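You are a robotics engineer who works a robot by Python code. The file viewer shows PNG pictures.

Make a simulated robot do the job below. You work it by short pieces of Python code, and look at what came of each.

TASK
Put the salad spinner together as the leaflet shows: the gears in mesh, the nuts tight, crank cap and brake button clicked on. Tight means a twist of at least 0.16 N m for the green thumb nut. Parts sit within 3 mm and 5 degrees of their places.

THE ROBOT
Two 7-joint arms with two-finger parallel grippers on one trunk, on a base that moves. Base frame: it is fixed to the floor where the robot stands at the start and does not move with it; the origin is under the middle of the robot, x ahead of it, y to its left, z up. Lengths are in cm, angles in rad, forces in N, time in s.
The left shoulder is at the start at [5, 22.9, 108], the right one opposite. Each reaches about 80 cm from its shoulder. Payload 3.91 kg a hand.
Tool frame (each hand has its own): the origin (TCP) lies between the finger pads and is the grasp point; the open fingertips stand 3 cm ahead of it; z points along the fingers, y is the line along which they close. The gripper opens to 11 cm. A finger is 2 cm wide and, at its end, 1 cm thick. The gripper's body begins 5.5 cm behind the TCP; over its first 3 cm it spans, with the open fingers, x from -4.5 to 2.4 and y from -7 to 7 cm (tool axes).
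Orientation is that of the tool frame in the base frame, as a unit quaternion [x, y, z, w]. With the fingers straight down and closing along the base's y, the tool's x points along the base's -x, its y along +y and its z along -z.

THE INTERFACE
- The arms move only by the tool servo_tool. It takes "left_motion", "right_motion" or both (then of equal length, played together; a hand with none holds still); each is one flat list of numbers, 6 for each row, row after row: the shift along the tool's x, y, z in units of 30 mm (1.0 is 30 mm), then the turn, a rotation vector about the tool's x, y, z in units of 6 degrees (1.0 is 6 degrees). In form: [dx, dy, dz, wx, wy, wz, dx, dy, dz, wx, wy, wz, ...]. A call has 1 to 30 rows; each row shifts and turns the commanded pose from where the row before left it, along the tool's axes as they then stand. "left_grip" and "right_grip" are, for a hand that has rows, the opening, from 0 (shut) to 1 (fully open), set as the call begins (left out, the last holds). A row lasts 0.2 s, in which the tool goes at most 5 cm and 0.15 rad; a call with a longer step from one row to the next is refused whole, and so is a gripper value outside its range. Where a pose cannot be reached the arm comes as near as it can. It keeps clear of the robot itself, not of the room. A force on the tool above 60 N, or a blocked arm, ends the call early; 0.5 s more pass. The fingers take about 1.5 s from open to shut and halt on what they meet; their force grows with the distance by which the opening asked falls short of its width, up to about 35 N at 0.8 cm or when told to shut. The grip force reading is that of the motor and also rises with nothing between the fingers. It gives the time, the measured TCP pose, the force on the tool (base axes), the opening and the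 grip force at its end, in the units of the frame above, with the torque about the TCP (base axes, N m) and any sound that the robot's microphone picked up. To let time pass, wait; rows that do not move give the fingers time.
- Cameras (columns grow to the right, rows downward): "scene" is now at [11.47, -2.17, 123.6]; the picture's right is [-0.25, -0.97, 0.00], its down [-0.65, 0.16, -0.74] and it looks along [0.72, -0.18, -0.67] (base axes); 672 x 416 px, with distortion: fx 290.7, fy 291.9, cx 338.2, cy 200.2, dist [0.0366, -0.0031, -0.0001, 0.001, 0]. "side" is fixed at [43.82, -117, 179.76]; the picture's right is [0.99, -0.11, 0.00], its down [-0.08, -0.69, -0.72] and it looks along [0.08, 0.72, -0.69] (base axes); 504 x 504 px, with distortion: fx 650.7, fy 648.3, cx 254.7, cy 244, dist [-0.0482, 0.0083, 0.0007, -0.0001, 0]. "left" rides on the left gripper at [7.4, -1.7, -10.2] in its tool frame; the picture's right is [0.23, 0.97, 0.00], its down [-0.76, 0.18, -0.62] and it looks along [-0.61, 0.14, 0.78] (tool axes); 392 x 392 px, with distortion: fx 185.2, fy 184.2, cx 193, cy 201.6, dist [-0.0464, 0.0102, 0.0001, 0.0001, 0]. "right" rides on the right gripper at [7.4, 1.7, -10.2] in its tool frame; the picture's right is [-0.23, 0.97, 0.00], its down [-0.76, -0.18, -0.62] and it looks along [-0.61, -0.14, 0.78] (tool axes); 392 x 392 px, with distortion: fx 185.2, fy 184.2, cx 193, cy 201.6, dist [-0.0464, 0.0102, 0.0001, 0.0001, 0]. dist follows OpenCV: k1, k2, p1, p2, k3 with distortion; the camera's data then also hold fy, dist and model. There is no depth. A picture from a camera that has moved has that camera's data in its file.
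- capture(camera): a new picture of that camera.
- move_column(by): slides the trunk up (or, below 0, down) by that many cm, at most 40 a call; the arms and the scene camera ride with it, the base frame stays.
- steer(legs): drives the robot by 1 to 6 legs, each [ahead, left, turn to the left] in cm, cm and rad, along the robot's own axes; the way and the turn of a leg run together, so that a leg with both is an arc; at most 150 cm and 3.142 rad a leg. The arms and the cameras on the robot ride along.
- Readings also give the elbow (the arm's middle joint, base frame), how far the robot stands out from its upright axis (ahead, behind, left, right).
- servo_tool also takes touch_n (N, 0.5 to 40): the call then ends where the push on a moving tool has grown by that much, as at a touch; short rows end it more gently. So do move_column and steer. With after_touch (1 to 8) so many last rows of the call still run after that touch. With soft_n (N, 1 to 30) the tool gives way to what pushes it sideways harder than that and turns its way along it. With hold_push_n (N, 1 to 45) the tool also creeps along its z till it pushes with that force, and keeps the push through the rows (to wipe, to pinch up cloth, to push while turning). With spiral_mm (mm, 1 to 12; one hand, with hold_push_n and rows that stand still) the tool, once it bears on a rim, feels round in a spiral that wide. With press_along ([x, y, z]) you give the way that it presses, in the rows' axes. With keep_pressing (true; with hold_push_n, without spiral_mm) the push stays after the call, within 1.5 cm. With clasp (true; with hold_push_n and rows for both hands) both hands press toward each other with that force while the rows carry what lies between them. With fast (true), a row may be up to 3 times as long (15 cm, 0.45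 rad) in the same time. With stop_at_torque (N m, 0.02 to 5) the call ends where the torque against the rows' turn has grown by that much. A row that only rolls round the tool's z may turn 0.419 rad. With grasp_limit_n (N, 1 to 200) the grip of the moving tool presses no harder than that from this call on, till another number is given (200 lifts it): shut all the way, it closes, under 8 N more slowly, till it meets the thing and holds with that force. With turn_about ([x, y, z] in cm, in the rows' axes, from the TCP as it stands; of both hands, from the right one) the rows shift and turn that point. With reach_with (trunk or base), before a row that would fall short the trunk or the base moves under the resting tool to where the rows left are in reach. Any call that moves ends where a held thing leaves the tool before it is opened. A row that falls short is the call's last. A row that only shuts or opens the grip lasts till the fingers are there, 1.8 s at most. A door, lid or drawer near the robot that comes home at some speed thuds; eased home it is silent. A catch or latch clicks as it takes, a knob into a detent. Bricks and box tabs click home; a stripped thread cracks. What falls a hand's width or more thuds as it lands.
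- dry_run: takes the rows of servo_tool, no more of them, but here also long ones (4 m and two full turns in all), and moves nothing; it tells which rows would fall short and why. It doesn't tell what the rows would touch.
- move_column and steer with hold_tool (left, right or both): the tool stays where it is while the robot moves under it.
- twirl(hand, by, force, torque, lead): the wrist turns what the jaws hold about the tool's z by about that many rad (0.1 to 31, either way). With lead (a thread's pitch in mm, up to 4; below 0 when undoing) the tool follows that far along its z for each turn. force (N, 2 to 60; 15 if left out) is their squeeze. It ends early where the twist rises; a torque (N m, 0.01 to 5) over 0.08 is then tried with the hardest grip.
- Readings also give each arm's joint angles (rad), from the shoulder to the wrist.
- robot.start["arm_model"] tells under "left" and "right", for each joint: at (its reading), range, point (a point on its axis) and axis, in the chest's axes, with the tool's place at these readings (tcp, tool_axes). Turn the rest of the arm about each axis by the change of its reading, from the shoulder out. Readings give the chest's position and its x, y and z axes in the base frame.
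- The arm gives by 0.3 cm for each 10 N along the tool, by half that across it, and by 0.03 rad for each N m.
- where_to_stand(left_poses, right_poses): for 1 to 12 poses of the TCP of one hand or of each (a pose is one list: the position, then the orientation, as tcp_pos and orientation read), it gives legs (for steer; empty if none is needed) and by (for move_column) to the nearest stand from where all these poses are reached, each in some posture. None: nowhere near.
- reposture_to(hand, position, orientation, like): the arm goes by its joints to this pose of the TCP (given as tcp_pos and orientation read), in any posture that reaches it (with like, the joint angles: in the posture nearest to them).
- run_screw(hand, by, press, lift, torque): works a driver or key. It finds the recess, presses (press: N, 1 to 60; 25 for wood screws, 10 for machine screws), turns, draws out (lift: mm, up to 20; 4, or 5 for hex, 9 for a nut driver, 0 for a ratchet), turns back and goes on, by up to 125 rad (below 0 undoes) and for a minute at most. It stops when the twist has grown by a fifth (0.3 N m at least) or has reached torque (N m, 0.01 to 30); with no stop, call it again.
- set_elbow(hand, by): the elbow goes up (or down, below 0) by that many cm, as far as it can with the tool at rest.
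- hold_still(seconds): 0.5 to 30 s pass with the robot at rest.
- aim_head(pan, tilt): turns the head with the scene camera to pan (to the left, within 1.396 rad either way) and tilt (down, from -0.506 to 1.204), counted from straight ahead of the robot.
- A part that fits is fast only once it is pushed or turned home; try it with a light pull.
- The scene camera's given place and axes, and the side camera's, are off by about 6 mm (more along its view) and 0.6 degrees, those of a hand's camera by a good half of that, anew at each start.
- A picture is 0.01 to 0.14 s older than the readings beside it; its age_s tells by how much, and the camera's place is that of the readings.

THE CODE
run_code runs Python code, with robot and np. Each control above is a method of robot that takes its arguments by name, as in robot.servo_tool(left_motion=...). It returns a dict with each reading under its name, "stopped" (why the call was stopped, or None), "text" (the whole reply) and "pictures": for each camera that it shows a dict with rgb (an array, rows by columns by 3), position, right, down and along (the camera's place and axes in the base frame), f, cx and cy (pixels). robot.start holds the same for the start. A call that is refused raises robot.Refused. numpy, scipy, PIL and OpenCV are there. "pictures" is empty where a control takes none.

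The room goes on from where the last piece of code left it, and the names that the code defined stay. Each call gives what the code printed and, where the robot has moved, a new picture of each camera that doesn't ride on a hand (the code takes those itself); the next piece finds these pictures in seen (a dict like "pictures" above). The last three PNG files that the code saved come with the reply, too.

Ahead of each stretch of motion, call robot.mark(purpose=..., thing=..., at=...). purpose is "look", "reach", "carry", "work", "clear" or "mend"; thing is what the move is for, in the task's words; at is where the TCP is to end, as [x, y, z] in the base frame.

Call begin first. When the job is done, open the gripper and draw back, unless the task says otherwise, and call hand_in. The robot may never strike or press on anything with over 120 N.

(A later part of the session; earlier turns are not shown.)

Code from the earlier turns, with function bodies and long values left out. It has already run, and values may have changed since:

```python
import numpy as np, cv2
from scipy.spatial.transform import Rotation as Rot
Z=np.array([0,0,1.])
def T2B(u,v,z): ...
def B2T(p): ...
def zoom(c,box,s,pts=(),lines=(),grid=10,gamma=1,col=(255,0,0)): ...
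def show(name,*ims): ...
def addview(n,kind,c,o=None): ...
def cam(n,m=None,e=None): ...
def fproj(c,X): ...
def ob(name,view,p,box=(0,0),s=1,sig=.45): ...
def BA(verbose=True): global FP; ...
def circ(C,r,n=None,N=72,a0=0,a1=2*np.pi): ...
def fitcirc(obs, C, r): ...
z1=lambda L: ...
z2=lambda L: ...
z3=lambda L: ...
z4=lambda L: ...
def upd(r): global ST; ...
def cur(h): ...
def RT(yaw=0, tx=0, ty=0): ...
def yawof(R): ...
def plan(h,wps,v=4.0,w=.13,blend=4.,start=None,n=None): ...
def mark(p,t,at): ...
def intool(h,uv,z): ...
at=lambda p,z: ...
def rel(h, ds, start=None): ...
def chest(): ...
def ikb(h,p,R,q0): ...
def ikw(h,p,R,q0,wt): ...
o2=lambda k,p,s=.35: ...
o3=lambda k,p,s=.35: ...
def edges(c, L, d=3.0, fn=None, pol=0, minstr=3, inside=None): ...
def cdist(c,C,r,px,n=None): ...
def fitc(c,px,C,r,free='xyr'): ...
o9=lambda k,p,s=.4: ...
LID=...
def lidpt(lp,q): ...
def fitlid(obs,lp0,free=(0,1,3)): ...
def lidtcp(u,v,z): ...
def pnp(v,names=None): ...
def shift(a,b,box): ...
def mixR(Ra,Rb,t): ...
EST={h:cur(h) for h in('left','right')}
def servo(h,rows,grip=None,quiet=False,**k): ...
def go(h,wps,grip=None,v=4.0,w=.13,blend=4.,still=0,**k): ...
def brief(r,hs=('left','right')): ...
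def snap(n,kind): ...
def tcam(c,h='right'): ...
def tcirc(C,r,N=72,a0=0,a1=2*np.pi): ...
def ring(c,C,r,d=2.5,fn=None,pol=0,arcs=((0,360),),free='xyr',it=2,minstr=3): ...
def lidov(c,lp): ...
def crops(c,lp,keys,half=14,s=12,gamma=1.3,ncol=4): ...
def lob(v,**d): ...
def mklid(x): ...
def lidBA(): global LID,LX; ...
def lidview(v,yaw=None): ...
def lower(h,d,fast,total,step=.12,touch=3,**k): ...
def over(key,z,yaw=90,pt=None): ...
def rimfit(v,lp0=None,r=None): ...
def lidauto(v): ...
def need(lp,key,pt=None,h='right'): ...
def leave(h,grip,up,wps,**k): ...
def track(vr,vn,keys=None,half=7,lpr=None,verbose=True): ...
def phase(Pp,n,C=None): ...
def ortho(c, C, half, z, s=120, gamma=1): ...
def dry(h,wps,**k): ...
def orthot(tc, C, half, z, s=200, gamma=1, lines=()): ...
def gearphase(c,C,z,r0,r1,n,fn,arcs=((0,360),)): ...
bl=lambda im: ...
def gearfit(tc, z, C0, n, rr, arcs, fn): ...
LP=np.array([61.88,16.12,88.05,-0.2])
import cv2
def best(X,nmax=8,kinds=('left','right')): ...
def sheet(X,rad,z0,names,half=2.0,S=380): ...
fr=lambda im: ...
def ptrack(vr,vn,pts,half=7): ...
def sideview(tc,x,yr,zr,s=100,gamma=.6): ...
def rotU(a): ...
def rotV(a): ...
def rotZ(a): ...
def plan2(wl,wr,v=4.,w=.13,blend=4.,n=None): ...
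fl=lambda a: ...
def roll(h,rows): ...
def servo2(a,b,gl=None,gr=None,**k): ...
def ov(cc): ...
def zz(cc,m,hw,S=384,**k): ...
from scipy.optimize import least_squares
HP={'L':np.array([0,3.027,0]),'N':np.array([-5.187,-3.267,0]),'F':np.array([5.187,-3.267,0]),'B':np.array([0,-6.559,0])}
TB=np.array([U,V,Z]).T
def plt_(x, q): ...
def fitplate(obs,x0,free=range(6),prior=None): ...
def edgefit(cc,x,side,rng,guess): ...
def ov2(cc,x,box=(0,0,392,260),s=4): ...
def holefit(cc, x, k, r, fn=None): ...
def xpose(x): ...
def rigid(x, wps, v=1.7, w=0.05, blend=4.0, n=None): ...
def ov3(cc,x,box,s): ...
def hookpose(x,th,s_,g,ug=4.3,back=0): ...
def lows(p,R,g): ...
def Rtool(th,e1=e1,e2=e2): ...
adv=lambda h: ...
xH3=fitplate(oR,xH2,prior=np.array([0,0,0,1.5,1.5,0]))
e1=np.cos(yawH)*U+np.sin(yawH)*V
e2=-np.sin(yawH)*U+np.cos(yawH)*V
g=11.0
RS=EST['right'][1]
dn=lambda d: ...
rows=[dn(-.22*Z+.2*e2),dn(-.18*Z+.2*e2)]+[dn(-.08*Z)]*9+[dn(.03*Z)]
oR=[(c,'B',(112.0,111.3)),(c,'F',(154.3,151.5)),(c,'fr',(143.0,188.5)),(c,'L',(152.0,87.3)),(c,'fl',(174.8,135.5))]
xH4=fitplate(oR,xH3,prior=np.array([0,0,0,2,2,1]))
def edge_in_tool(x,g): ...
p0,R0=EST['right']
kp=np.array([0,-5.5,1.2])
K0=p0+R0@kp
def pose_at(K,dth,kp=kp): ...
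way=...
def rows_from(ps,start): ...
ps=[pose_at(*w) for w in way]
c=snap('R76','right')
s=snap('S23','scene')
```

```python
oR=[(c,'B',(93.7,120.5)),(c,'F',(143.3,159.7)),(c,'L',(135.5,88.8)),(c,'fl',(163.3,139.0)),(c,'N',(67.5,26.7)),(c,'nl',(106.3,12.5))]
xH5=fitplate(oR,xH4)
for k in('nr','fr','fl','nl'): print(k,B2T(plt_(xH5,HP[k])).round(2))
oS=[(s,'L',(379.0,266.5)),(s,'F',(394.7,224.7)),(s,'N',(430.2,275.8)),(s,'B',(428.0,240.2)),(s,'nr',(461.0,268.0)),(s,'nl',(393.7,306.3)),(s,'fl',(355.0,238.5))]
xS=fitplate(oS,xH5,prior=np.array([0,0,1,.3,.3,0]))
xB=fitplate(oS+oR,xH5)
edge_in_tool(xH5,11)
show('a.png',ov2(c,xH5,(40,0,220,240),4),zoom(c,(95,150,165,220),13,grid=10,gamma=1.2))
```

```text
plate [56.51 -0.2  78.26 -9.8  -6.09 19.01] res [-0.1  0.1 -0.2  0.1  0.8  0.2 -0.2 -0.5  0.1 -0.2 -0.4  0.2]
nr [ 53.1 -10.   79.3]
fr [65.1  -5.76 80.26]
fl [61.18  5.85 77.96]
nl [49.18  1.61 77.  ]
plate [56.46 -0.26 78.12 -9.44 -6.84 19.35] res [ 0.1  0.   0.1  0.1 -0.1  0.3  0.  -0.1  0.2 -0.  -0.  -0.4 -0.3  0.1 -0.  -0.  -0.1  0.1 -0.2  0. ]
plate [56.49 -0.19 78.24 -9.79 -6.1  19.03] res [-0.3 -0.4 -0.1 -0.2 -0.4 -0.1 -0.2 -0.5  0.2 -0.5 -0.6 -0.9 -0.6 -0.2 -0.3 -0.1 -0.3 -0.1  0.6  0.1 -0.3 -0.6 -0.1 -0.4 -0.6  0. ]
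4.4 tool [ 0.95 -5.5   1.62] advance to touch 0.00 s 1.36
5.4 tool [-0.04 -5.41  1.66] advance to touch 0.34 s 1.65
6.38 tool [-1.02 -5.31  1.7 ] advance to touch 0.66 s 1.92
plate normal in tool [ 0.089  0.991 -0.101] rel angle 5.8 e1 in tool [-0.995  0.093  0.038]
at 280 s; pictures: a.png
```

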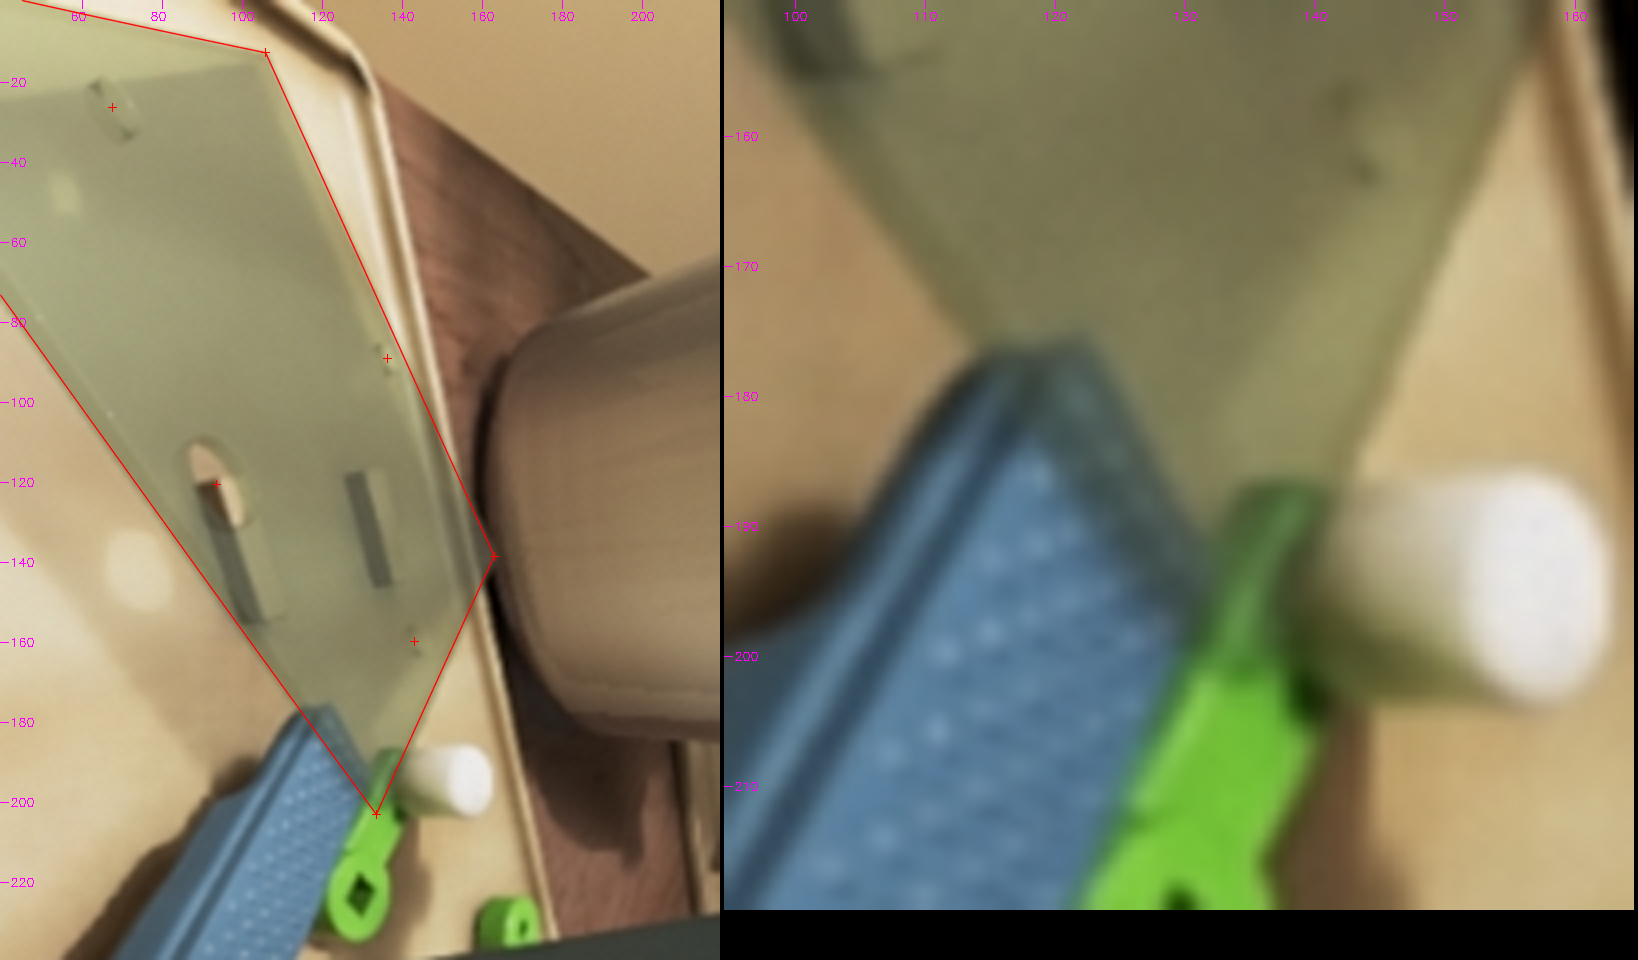

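```python
p0,R0=EST['right'];K0=p0+R0@np.array([0,-5.5,1.62]);K1=K0+2.2*Z+1.1*e2
R1=Rot.from_rotvec(-np.radians(5.3)*e1).as_matrix()@R0;p1=K1-R1@np.array([0,-.15,1.62]);print(B2T(p0).round(2),B2T(p1).round(2),lows(p1,R1,.3))
fr_=[.08,.22,.37,.52,.67,.82,.94,1,1,1]
ps=[(p0+(p1-p0)*f,mixR(R0,R1,f)) for f in fr_]
mark('mend','clear cover plate',p1)
r=servo('right',rows_from(ps,EST['right']),grip=0,grasp_limit_n=200)
c=snap('R77','right');s=snap('S24','scene')
show('a.png',zoom(c,(80,0,260,240),4,grid=20),zoom(s,(345,170,485,310),6,grid=10))
```

```text
[64.19 -6.2  85.69] [64.27 -6.52 82.89] {'tip': [64.58, -4.01, 80.68], 'step': [65.35, -6.69, 81.19], 'body': [70.69, -12.69, 78.39], 'cam': [56.82, -18.31, 86.6]}
right uvz [64.29 -6.62 82.82] yaw 16.0 zdir [-0.26   0.893] F [ 1.  -1.1  0.7] T [ 0.01 -0.05  0.01] w 0.34 gf 34.6 q [ 0.83  1.01 -1.12  1.51  2.44 -1.33 -0.13]
  t 282.5 []
  est [64.27 -6.55 82.87] meas-pred [ 0.02 -0.09 -0.07]
at 283 s; pictures: scene, side, a.png
```

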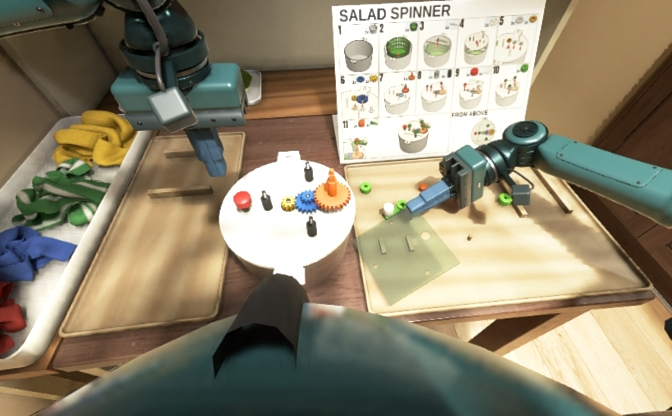

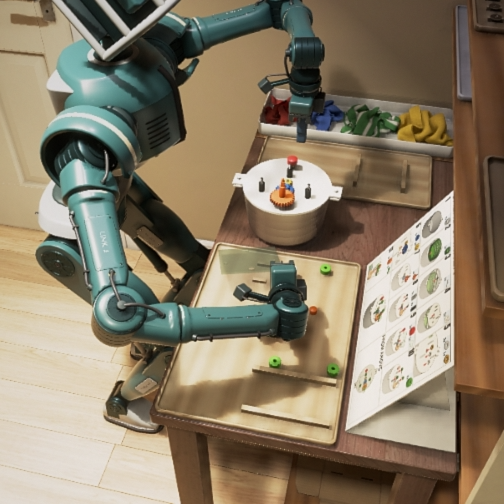

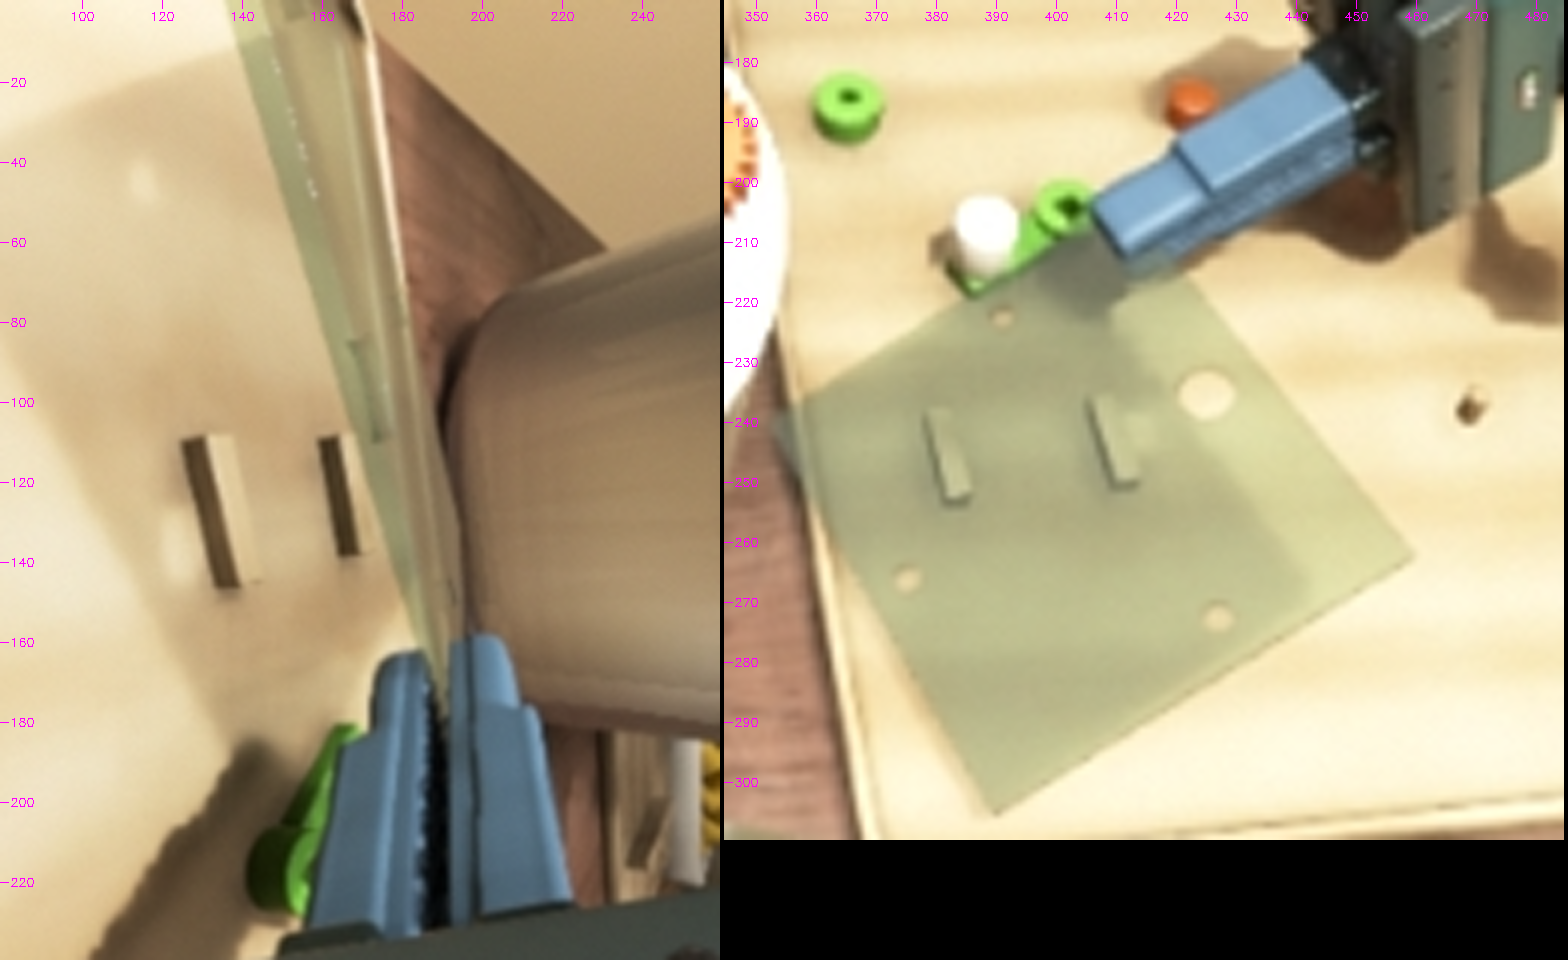

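```python
oS=[(s,'L',(375.2,266.2)),(s,'F',(391.0,222.5)),(s,'N',(426.8,272.7)),(s,'B',(425.0,235.5)),(s,'nr',(459.8,262.3)),(s,'nl',(389.7,305.8)),(s,'fl',(352.0,240.0))]
oR=[(c,'B',(171.2,97.3)),(c,'F',(192.8,147.7)),(c,'L',(180.6,81.0))]
x6=fitplate(oS,xH5);x6=fitplate(oS+oR,x6)
for k in('nr','fr','fl','nl'): print(k,B2T(plt_(x6,HP[k])).round(2))
p,R=EST['right'];P,Q=xpose(x6)
print('origin in tool',(R.T@(P-p)).round(2));print((R.T@Q).round(3))
for k in HP: print(k,(R.T@(plt_(x6,HP[k])-p)).round(2))
show('a.png',ov2(c,x6,(120,0,240,200),5),zoom(c,(120,0,240,200),5,grid=20,gamma=1.3))
```

```text
plate [ 56.35   0.56  78.99 -21.39  -3.67  18.25] res [ 0.2  0.1  0.   0.  -0.   0.2 -0.1 -0.1  0.1 -0.  -0.1 -0.2 -0.1 -0. ]
plate [ 56.32   0.67  79.3  -20.86  -4.41  17.69] res [-0.4 -0.7  0.1 -0.9 -0.3  0.2  0.  -0.4  0.1  0.4 -1.  -0.6 -0.6 -1.4  0.3  0.2 -0.3  0.8 -1.7 -2.8]
nr [52.59 -8.64 82.16]
fr [64.72 -4.68 82.4 ]
fl [61.18  6.4  77.89]
nl [49.06  2.43 77.65]
origin in tool [5.65 0.   9.81]
[[-0.999  0.027  0.036]
 [ 0.036  0.006  0.999]
 [ 0.026  1.    -0.007]]
L [ 5.73  0.02 12.84]
N [10.75 -0.2   6.41]
F [0.38 0.17 6.68]
B [ 5.48 -0.04  3.25]
nr [11.81 -0.28  1.4 ]
fr [-0.94  0.18  1.73]
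fl [-0.61  0.26 14.2 ]
nl [12.14 -0.2  13.86]
at 283 s; pictures: a.png
```

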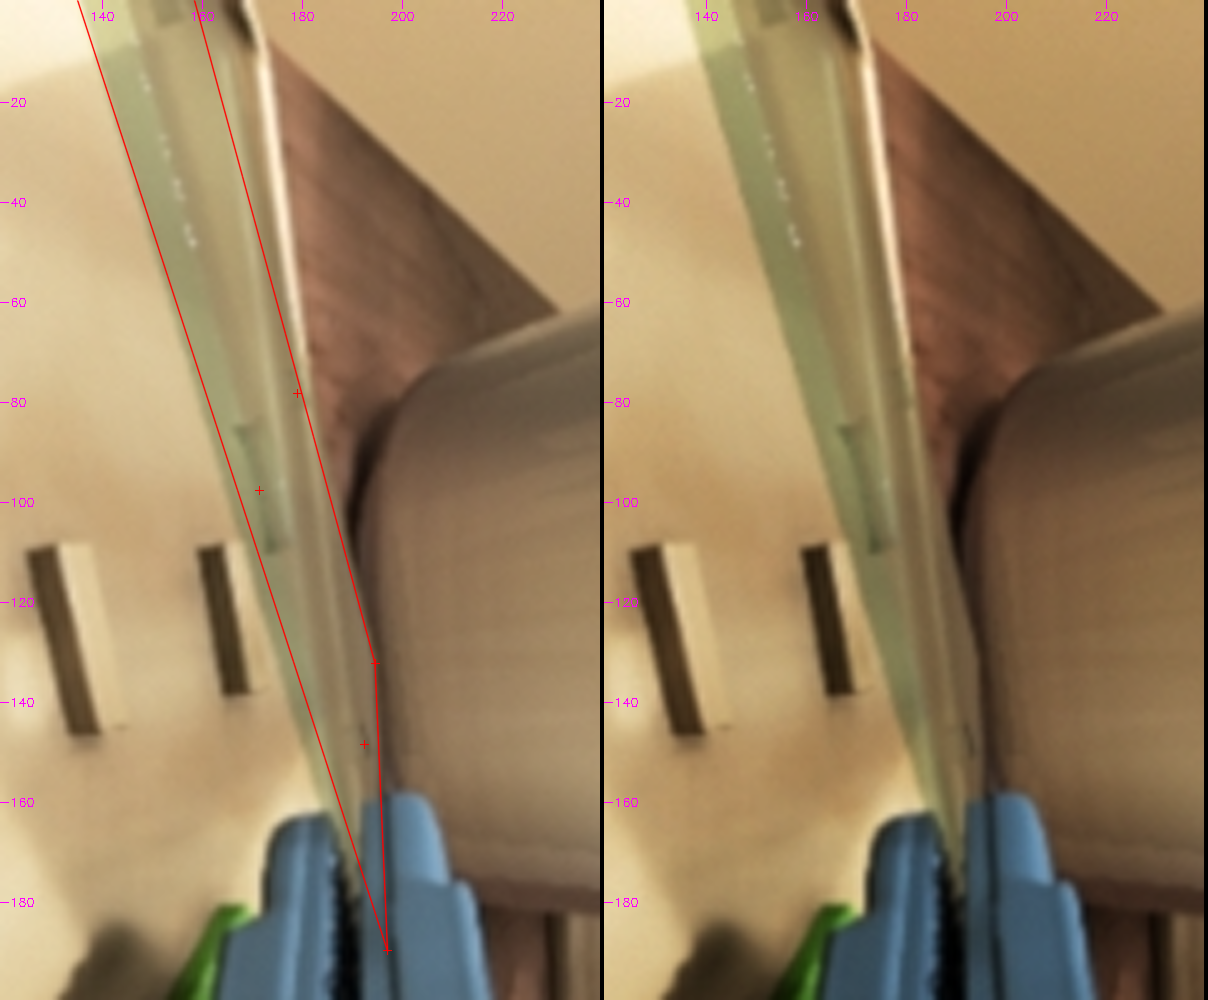

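```python
a_=.03;Qrel=np.array([[-np.cos(a_),np.sin(a_),0],[0,0,1],[np.sin(a_),np.cos(a_),0]]);trel=np.array([5.6,0,9.8]);print(np.linalg.det(Qrel))
def platex():
    p,R=EST['right'];return np.r_[B2T(p+R@trel),np.degrees(Rot.from_matrix(TB.T@R@Qrel).as_rotvec())]
xc=platex();print(xc.round(2))
wps=[np.r_[57.0,-3,83,xc[3:]*.9],(59.5,-3,92.5,-3,-1,4),(61.85,1.5,97,0,0,-.3),(61.85,16.1,97,0,0,-.3),(61.85,16.1,95.7,0,0,-.3)]
a,b,tr=rigid(xc,wps,v=2.0,w=.08,blend=3.5);print(len(b));print(np.c_[tr,roll('right',b)].round(1))
txt=robot.dry_run(right_motion=fl(b))['text'];print(txt)
if 'every row' in txt:
    mark('carry','clear cover plate',T2B(67.2,6.2,90.35))
    r=servo('right',b)
    c=snap('R78','right');cl=snap('L23','left');s=snap('S25','scene')
    x1=platex();print(x1.round(2))
    show('a.png',ov3(c,x1,(100,0,300,220),4),ov3(s,x1,(215,130,365,250),6));show('b.png',ov3(cl,x1,(0,0,260,240),5))
```

```text
1.0
[ 56.37   0.67  79.3  -21.51  -2.39  17.5 ]
20
[[ 56.5  -0.   80.   64.4  -7.3  83.5]
 [ 56.7  -1.4  81.3  64.5  -8.8  84.8]
 [ 57.   -2.4  82.9  64.8  -9.9  86.2]
 [ 57.5  -2.9  84.7  64.9 -10.9  87.5]
 [ 57.9  -3.   86.6  65.  -11.5  88.9]
 [ 58.4  -3.   88.4  65.2 -11.8  90.2]
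 [ 58.9  -2.9  90.3  65.3 -12.1  91.5]
 [ 59.5  -2.5  92.1  65.5 -12.   92.7]
 [ 60.2  -1.6  93.7  65.9 -11.3  94.1]
 [ 60.8  -0.4  95.   66.4 -10.3  95.3]
 [ 61.4   1.1  96.1  66.7  -8.9  96.2]
 [ 61.7   2.8  96.8  67.   -7.1  96.8]
 [ 61.8   4.8  97.   67.1  -5.2  97. ]
 [ 61.8   6.7  97.   67.1  -3.3  97. ]
 [ 61.8   8.6  97.   67.1  -1.4  97. ]
 [ 61.8  10.6  97.   67.1   0.6  97. ]
 [ 61.8  12.5  97.   67.1   2.5  97. ]
 [ 61.8  14.4  96.9  67.1   4.4  96.9]
 [ 61.8  16.1  96.5  67.1   6.1  96.5]
 [ 61.8  16.1  95.7  67.1   6.1  95.7]]
every row is in reach
right uvz [67.15  6.11 95.74] yaw -1.8 zdir [0.032 0.999] F [ 0.3 -0.4 -0.9] T [-0.06 -0.06 -0.01] w 0.34 gf 34.9 q [ 0.57  0.75 -0.64  1.83  2.31 -0.9   0.31]
  t 286.9 []
  est [67.11  6.11 95.71] meas-pred [0.04 0.   0.04]
[61.85 16.1  95.72  0.11 -0.11 -0.24]
at 287 s; pictures: scene, side, a.png, b.png
```

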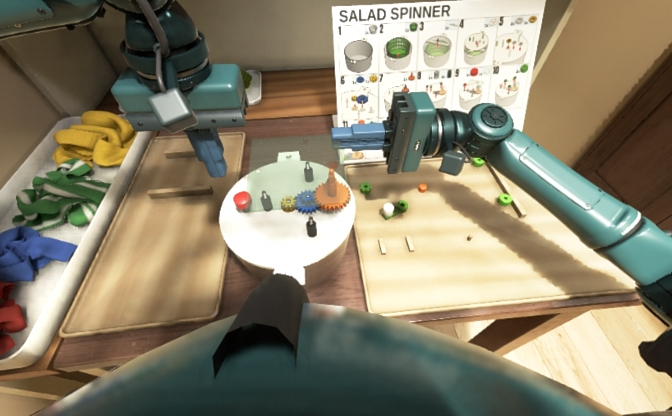

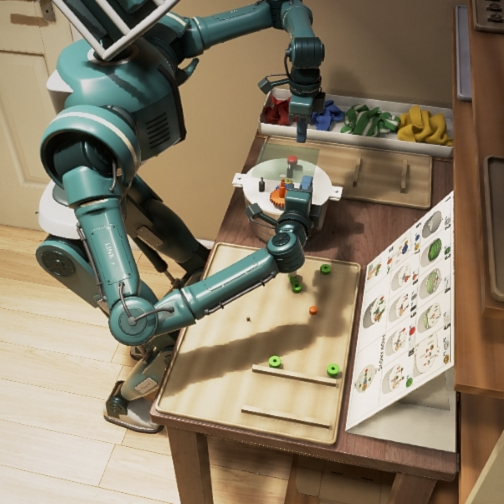

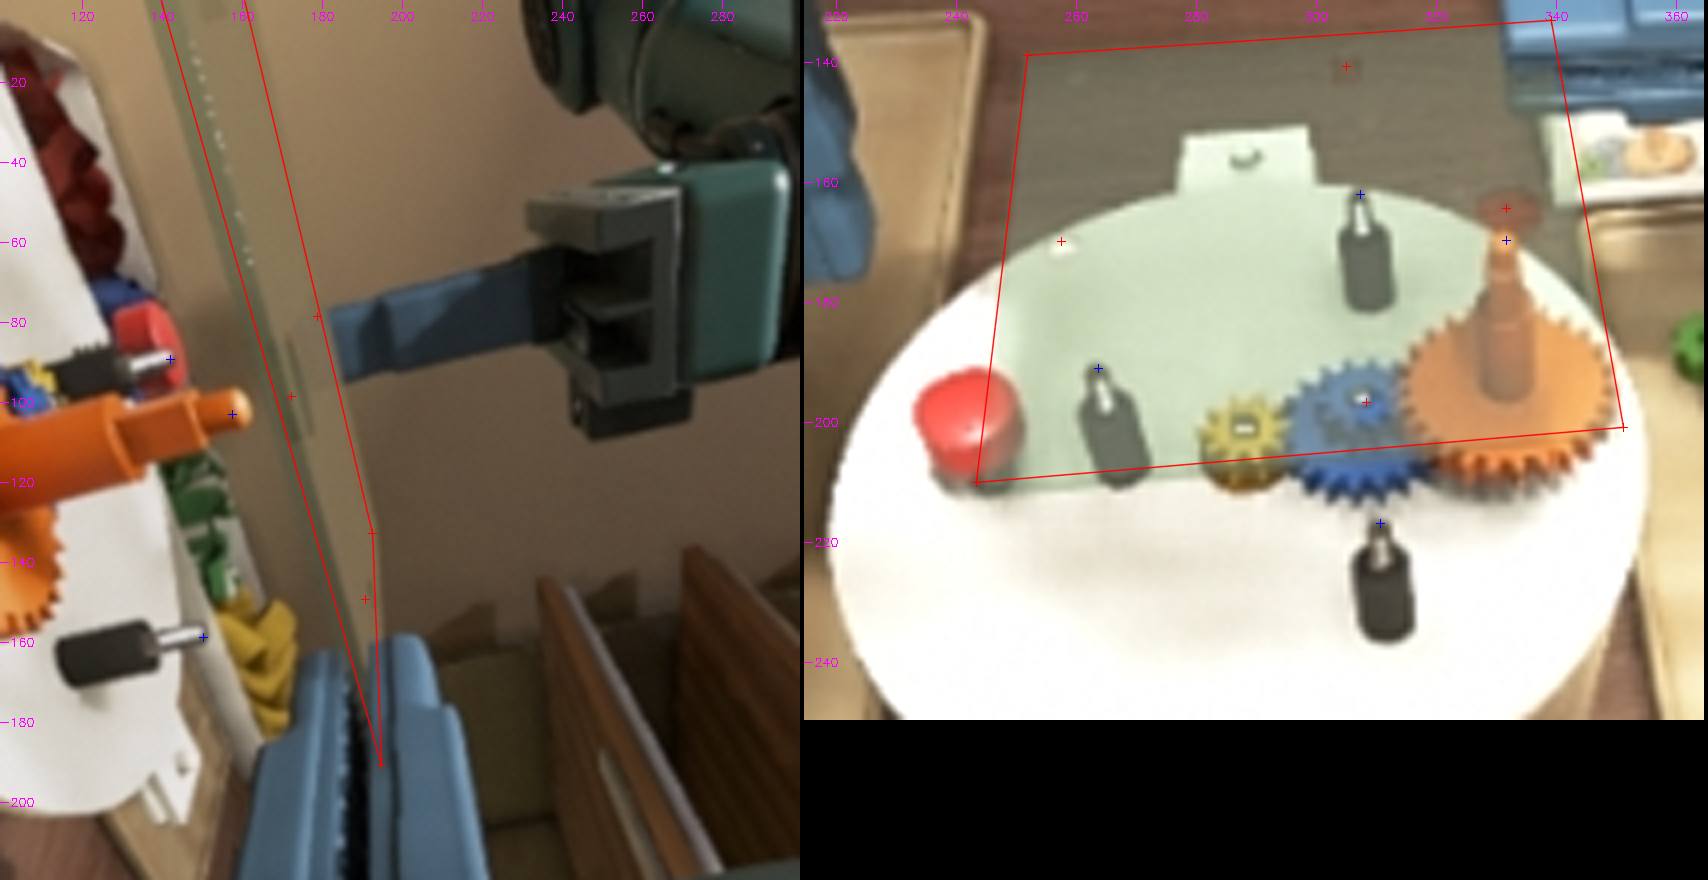

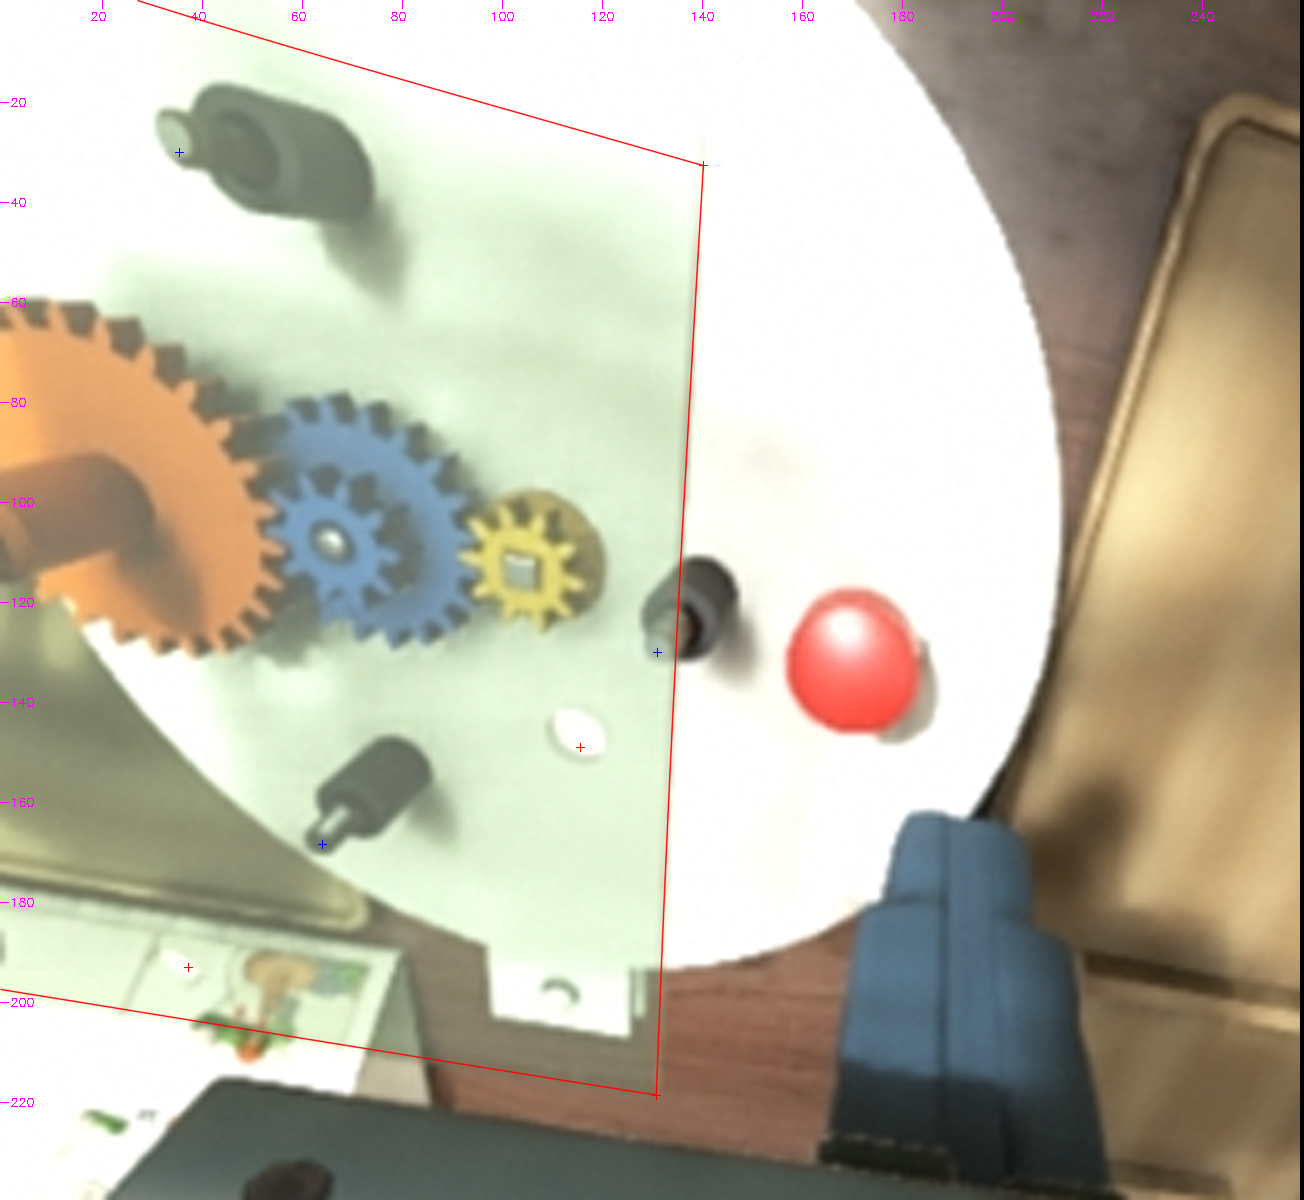

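```python
LID['shafttip']=(0,LID['pinO'][1],6.75)
def cr(cc,X,hw,**k):
    m=fproj(cc,X);return cv2.resize(zz(cc,m,hw,**k),(300,300))
r1=[cr(cl,lidpt(LP,k),9,gamma=1.3) for k in('postNtip','postLtip','postFtip')]+[cr(cl,plt_(x1,HP[k]),9,gamma=4) for k in('L','F')]
r2=[cr(s,lidpt(LP,k),8,gamma=1.2) for k in('postNtip','postLtip','postFtip','shafttip','pinBtip')]
r3=[cr(s,plt_(x1,HP[k]),8,gamma=g_) for k,g_ in(('L',2),('F',.7),('B',.7),('N',1.5),('fl',.7))]
r4=[cr(c,lidpt(LP,k),9,gamma=1) for k in('postLtip','postFtip','shafttip')]+[cr(c,plt_(x1,HP['B']),16,gamma=1),cr(c,plt_(x1,HP['F']),9,gamma=1)]
show('a.png',np.vstack([np.hstack(x) for x in(r1,r2,r3,r4)]))
```

```text
at 287 s; pictures: a.png
```

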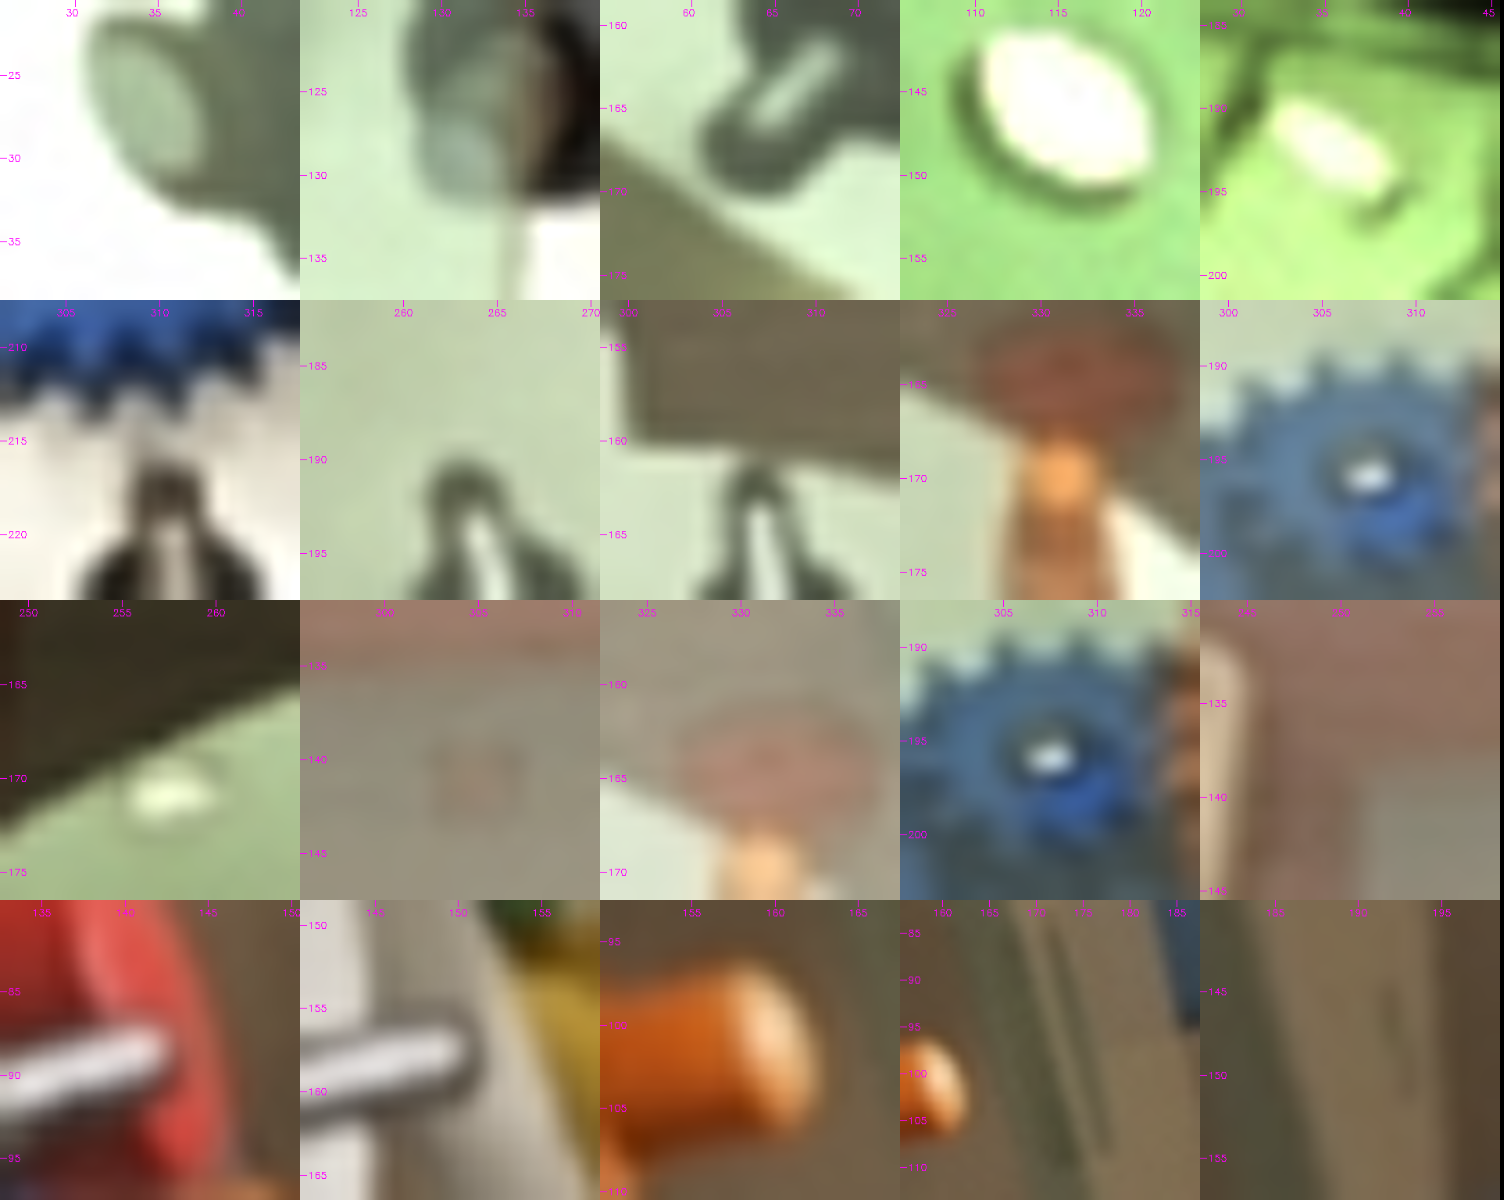

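```python
def shiftcam(cc,e):
    R=Rot.from_rotvec(e[3:6]).as_matrix();o=dict(cc);piv=lidpt(LP,'hole')+[0,0,4];o['position']=piv+R@(np.array(cc['position'])-piv)+e[:3]
    for k in('right','down','along'): o[k]=R@np.array(cc[k])
    return o
def relfit(cams,lobs,pobs,x0,pad=True):
    n=len(cams)
    def f(y):
        x=y[:6];hs=y[6];cs=[shiftcam(cc,y[7+6*i:13+6*i]) for i,cc in enumerate(cams)];e=[]
        for i,k,uv,w in lobs:
            X=lidpt(LP,k)+([0,0,hs] if k=='shafttip' else 0);e.append(w*(fproj(cs[i],X)-np.array(uv)))
        for i,k,uv,w in pobs: e.append(w*(fproj(cs[i],plt_(x,HP[k]))-np.array(uv)))
        for i in range(n): e.append(y[7+6*i:10+6*i]*1.0);e.append(y[10+6*i:13+6*i]*60)
        e.append([hs*1.0]);e.append((x[3:5]-x0[3:5])*.3)
        return np.concatenate(e)
    s_=least_squares(f,np.r_[x0,0,np.zeros(6*n)]);y=s_.x
    print('plate',y[:6].round(2),'shaft dh %.2f'%y[6],'cam shifts',[B2T(y[7+6*i:10+6*i]).round(2).tolist() for i in range(n)]);print('res',s_.fun[:2*(len(lobs)+len(pobs))].round(1))
    cov=np.linalg.inv(s_.jac.T@s_.jac)*.35**2;print('sd',np.sqrt(np.diag(cov))[:6].round(2))
    for k,q in(('L','postL'),('N','postN'),('F','postF'),('B','pinO')): print(k,'need',B2T(lidpt(LP,q)-plt_(y[:6],HP[k])).round(2))
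    return y[:6]
lobs=[(0,'postNtip',(34.4,26.6),1),(0,'postLtip',(131.0,129.0),1),(0,'postFtip',(63.3,167.9),1),(0,'pinBtip',(66.3,107.8),1),
(1,'postNtip',(310.3,217.6),1),(1,'postLtip',(263.2,191.6),1),(1,'postFtip',(307.0,162.6),1),(1,'shafttip',(331.1,169.6),1),(1,'pinBtip',(307.5,195.7),1),
(2,'postLtip',(142.2,88.6),1),(2,'postFtip',(150.7,157.6),1),(2,'shafttip',(160.2,101.2),1)]
pobs=[(0,'L',(115.3,146.0),1),(0,'F',(35.5,192.3),1),(1,'L',(257.6,170.9),1),(1,'F',(304.7,141.3),.7),(1,'B',(331.6,164.7),1),(1,'N',(308.5,197.8),.5),(1,'fl',(251.0,139.0),.5),(2,'B',(173.5,96.7),1),(2,'F',(192.5,148.2),.7)]
xr=relfit([cl,s,c],lobs,pobs,x1)
```

```text
plate [61.78 16.07 95.73 -0.15 -0.62  0.26] shaft dh 0.03 cam shifts [[0.15, -0.03, -0.11], [0.08, -0.05, 0.04], [0.07, -0.02, -0.05]]
res [-0.1  0.2  0.2 -0.3 -0.  -0.2  0.2 -0.1  0.  -0.2  0.1 -0.1 -0.  -0.1  0.2  0.1 -0.1  0.1  0.2 -0.1  0.1  0.4 -0.  -0.1 -0.1  0.1 -0.1  0.1 -0.3
  0.1 -0.1 -0.2  0.   0.1  0.1 -0.1  0.1  0.3  0.   0.1 -0.4 -0.3]
sd [0.03 0.03 0.05 0.41 0.41 0.24]
L need [ 0.13  0.05 -7.67]
N need [ 0.08  0.1  -7.63]
F need [ 0.08  0.01 -7.75]
B need [ 0.05  0.05 -7.7 ]
at 287 s; pictures: none, as the robot has not moved
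```

```python
tg=np.array([LP[0],LP[1],95.3,0,0,LP[3]])
a,b1,tr=rigid(xr,[tg],n=2)
b2=rel('right',[(0,0,-.5)]*3+[(0,0,-.35),(0,0,-.25)]+[(0,0,-.2)]*5)
mark('carry','clear cover plate',T2B(67.2,6.2,90.35))
z0=cur('right')[0][2]
r=servo('right',np.vstack([b1,b2]),touch_n=2.2);print('down',z0-cur('right')[0][2])
c=snap('R79','right');cl=snap('L24','left');s=snap('S26','scene')
x1=np.r_[tg[:2],95.73-(z0-cur('right')[0][2]),tg[3:]]
r1=[cr(cl,lidpt(LP,k),12,gamma=2) for k in('postNtip','postLtip','postFtip')]+[cr(cl,plt_(x1,HP[k]),12,gamma=4) for k in('N','fl')]
r2=[cr(s,lidpt(LP,k)+[0,0,.3],8,gamma=1.5) for k in('postNtip','postLtip','postFtip')]+[cr(s,plt_(x1,HP['B']),10,gamma=1.5),cr(s,lidpt(LP,'shafttip'),8)]
show('a.png',np.vstack([np.hstack(x) for x in(r1,r2)]));show('b.png',ov3(c,x1,(100,0,300,220),4),ov3(cl,x1,(0,0,220,220),4))
```

```text
right uvz [66.97  6.09 92.91] yaw -2.4 zdir [0.042 0.999] F [ 0.1 -0.3  0.1] T [-0.03 -0.01  0.  ] w 0.34 gf 34.8 q [ 0.53  0.74 -0.66  1.8   2.33 -0.89  0.24]
  t 289.4 ["stopped in row 10 (right hand): the force on the tool changed by as much as was asked; the commanded pose now lies on the row's line, as far along as the tool got"]
  est [66.97  6.09 92.91] meas-pred [-0.12 -0.03  0.81]
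down 2.8299999999999983
at 289 s; pictures: scene, side, a.png, b.png
```

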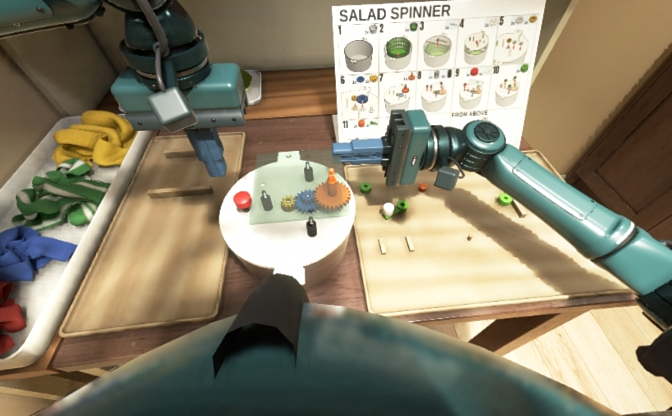

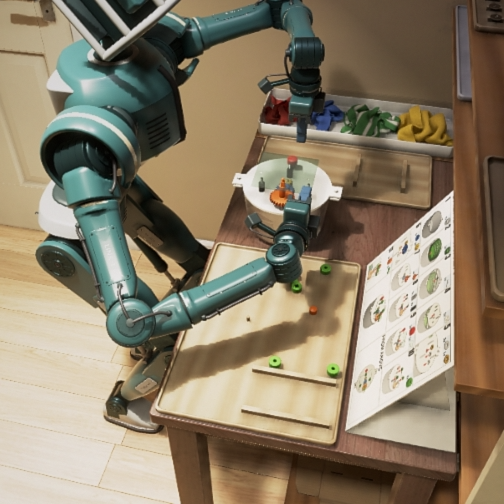

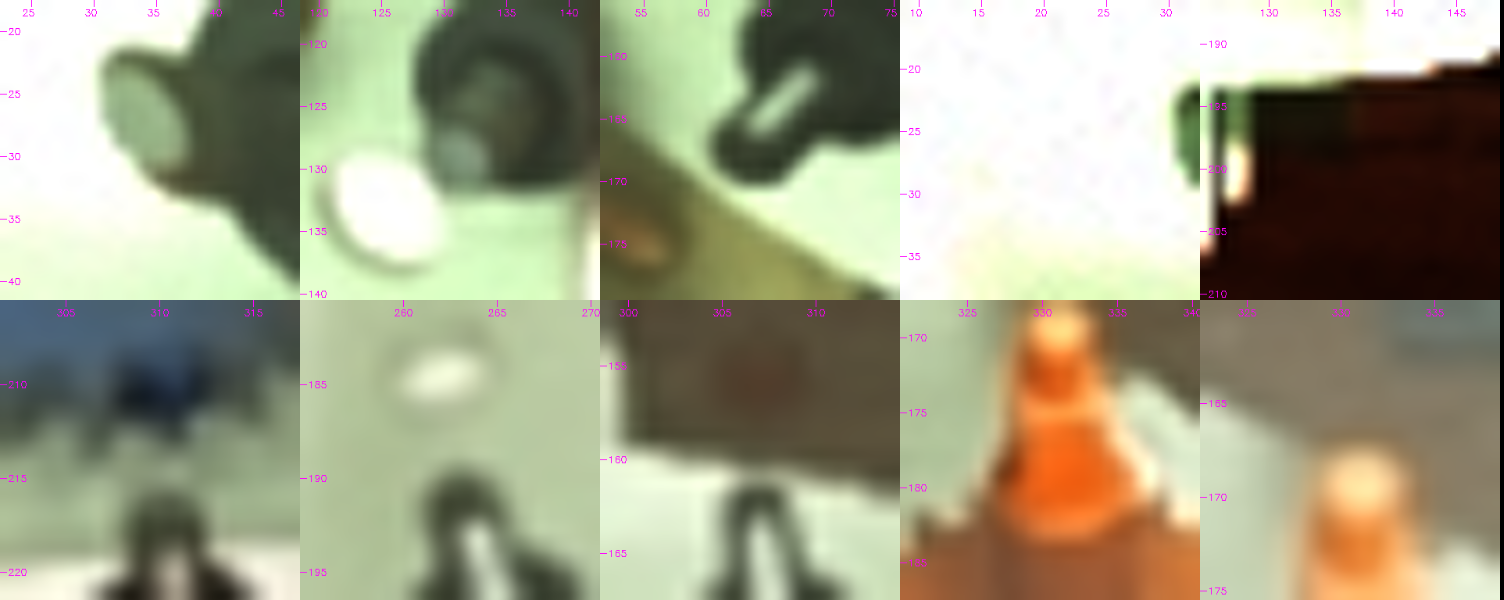

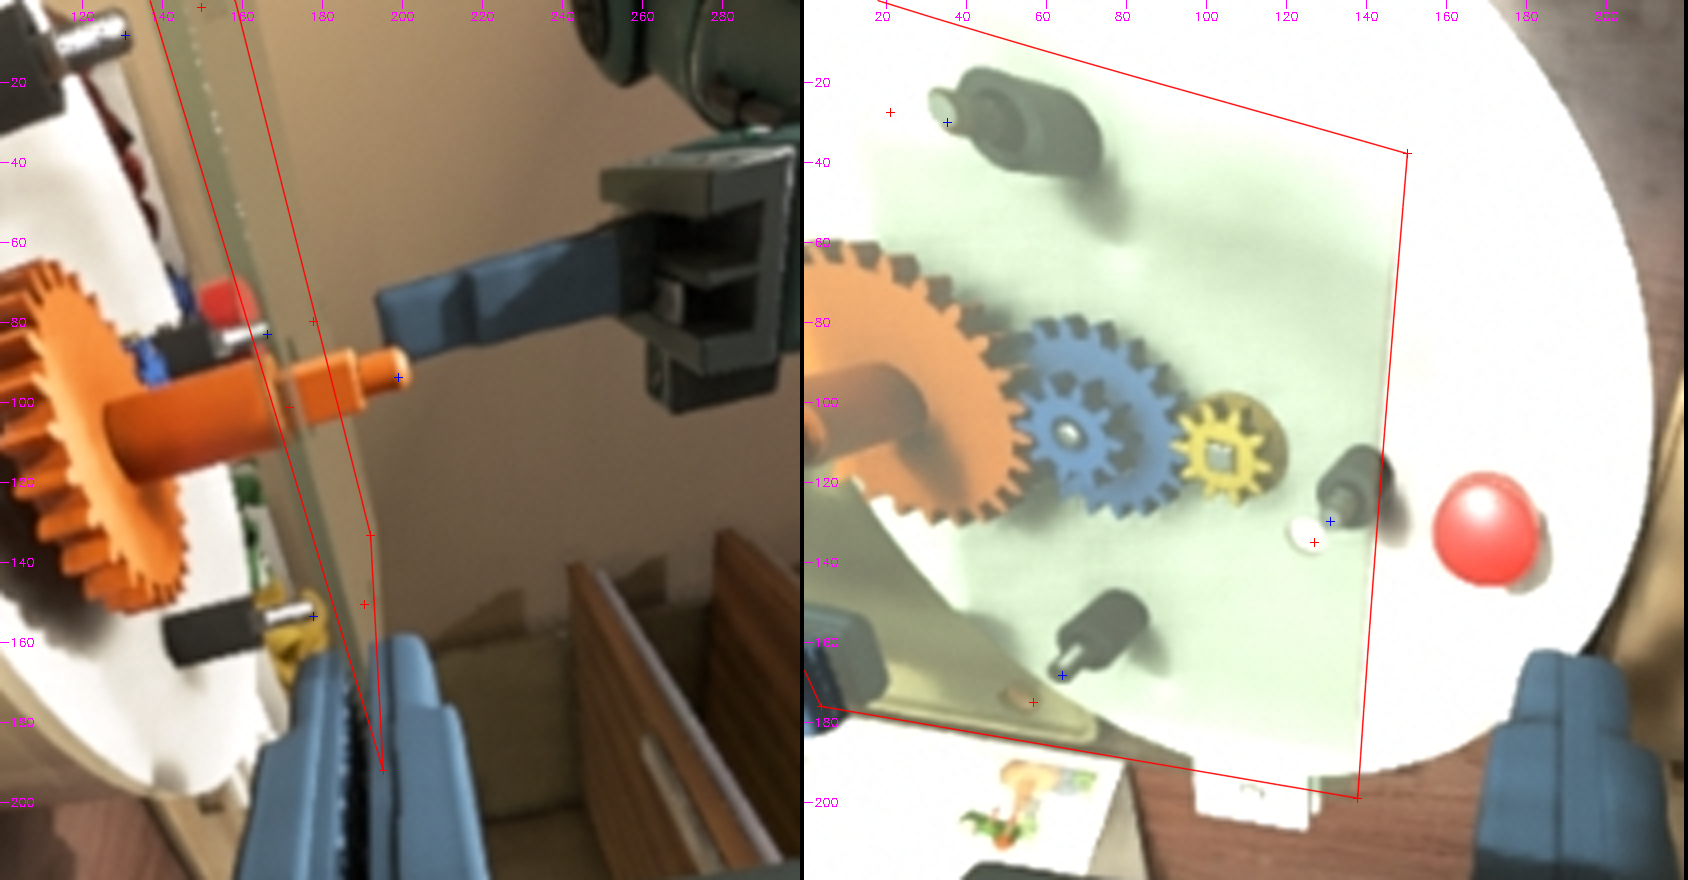

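```python
r4=[cr(c,lidpt(LP,k),9,gamma=1) for k in('postLtip','postFtip','shafttip','postNtip')]+[cr(c,plt_(x1,HP['B']),20,gamma=1)]
r5=[cr(cl,plt_(x1,HP['F']),9,gamma=1),cr(cl,plt_(x1,HP['L']),9,gamma=4),cr(s,plt_(x1,HP['nr']),8,gamma=3),cr(s,plt_(x1,HP['nl']),8,gamma=3),cr(s,plt_(x1,HP['fl']),8,gamma=1)]
show('a.png',np.vstack([np.hstack(x) for x in(r4,r5)]))
```

```text
at 289 s; pictures: a.png
```

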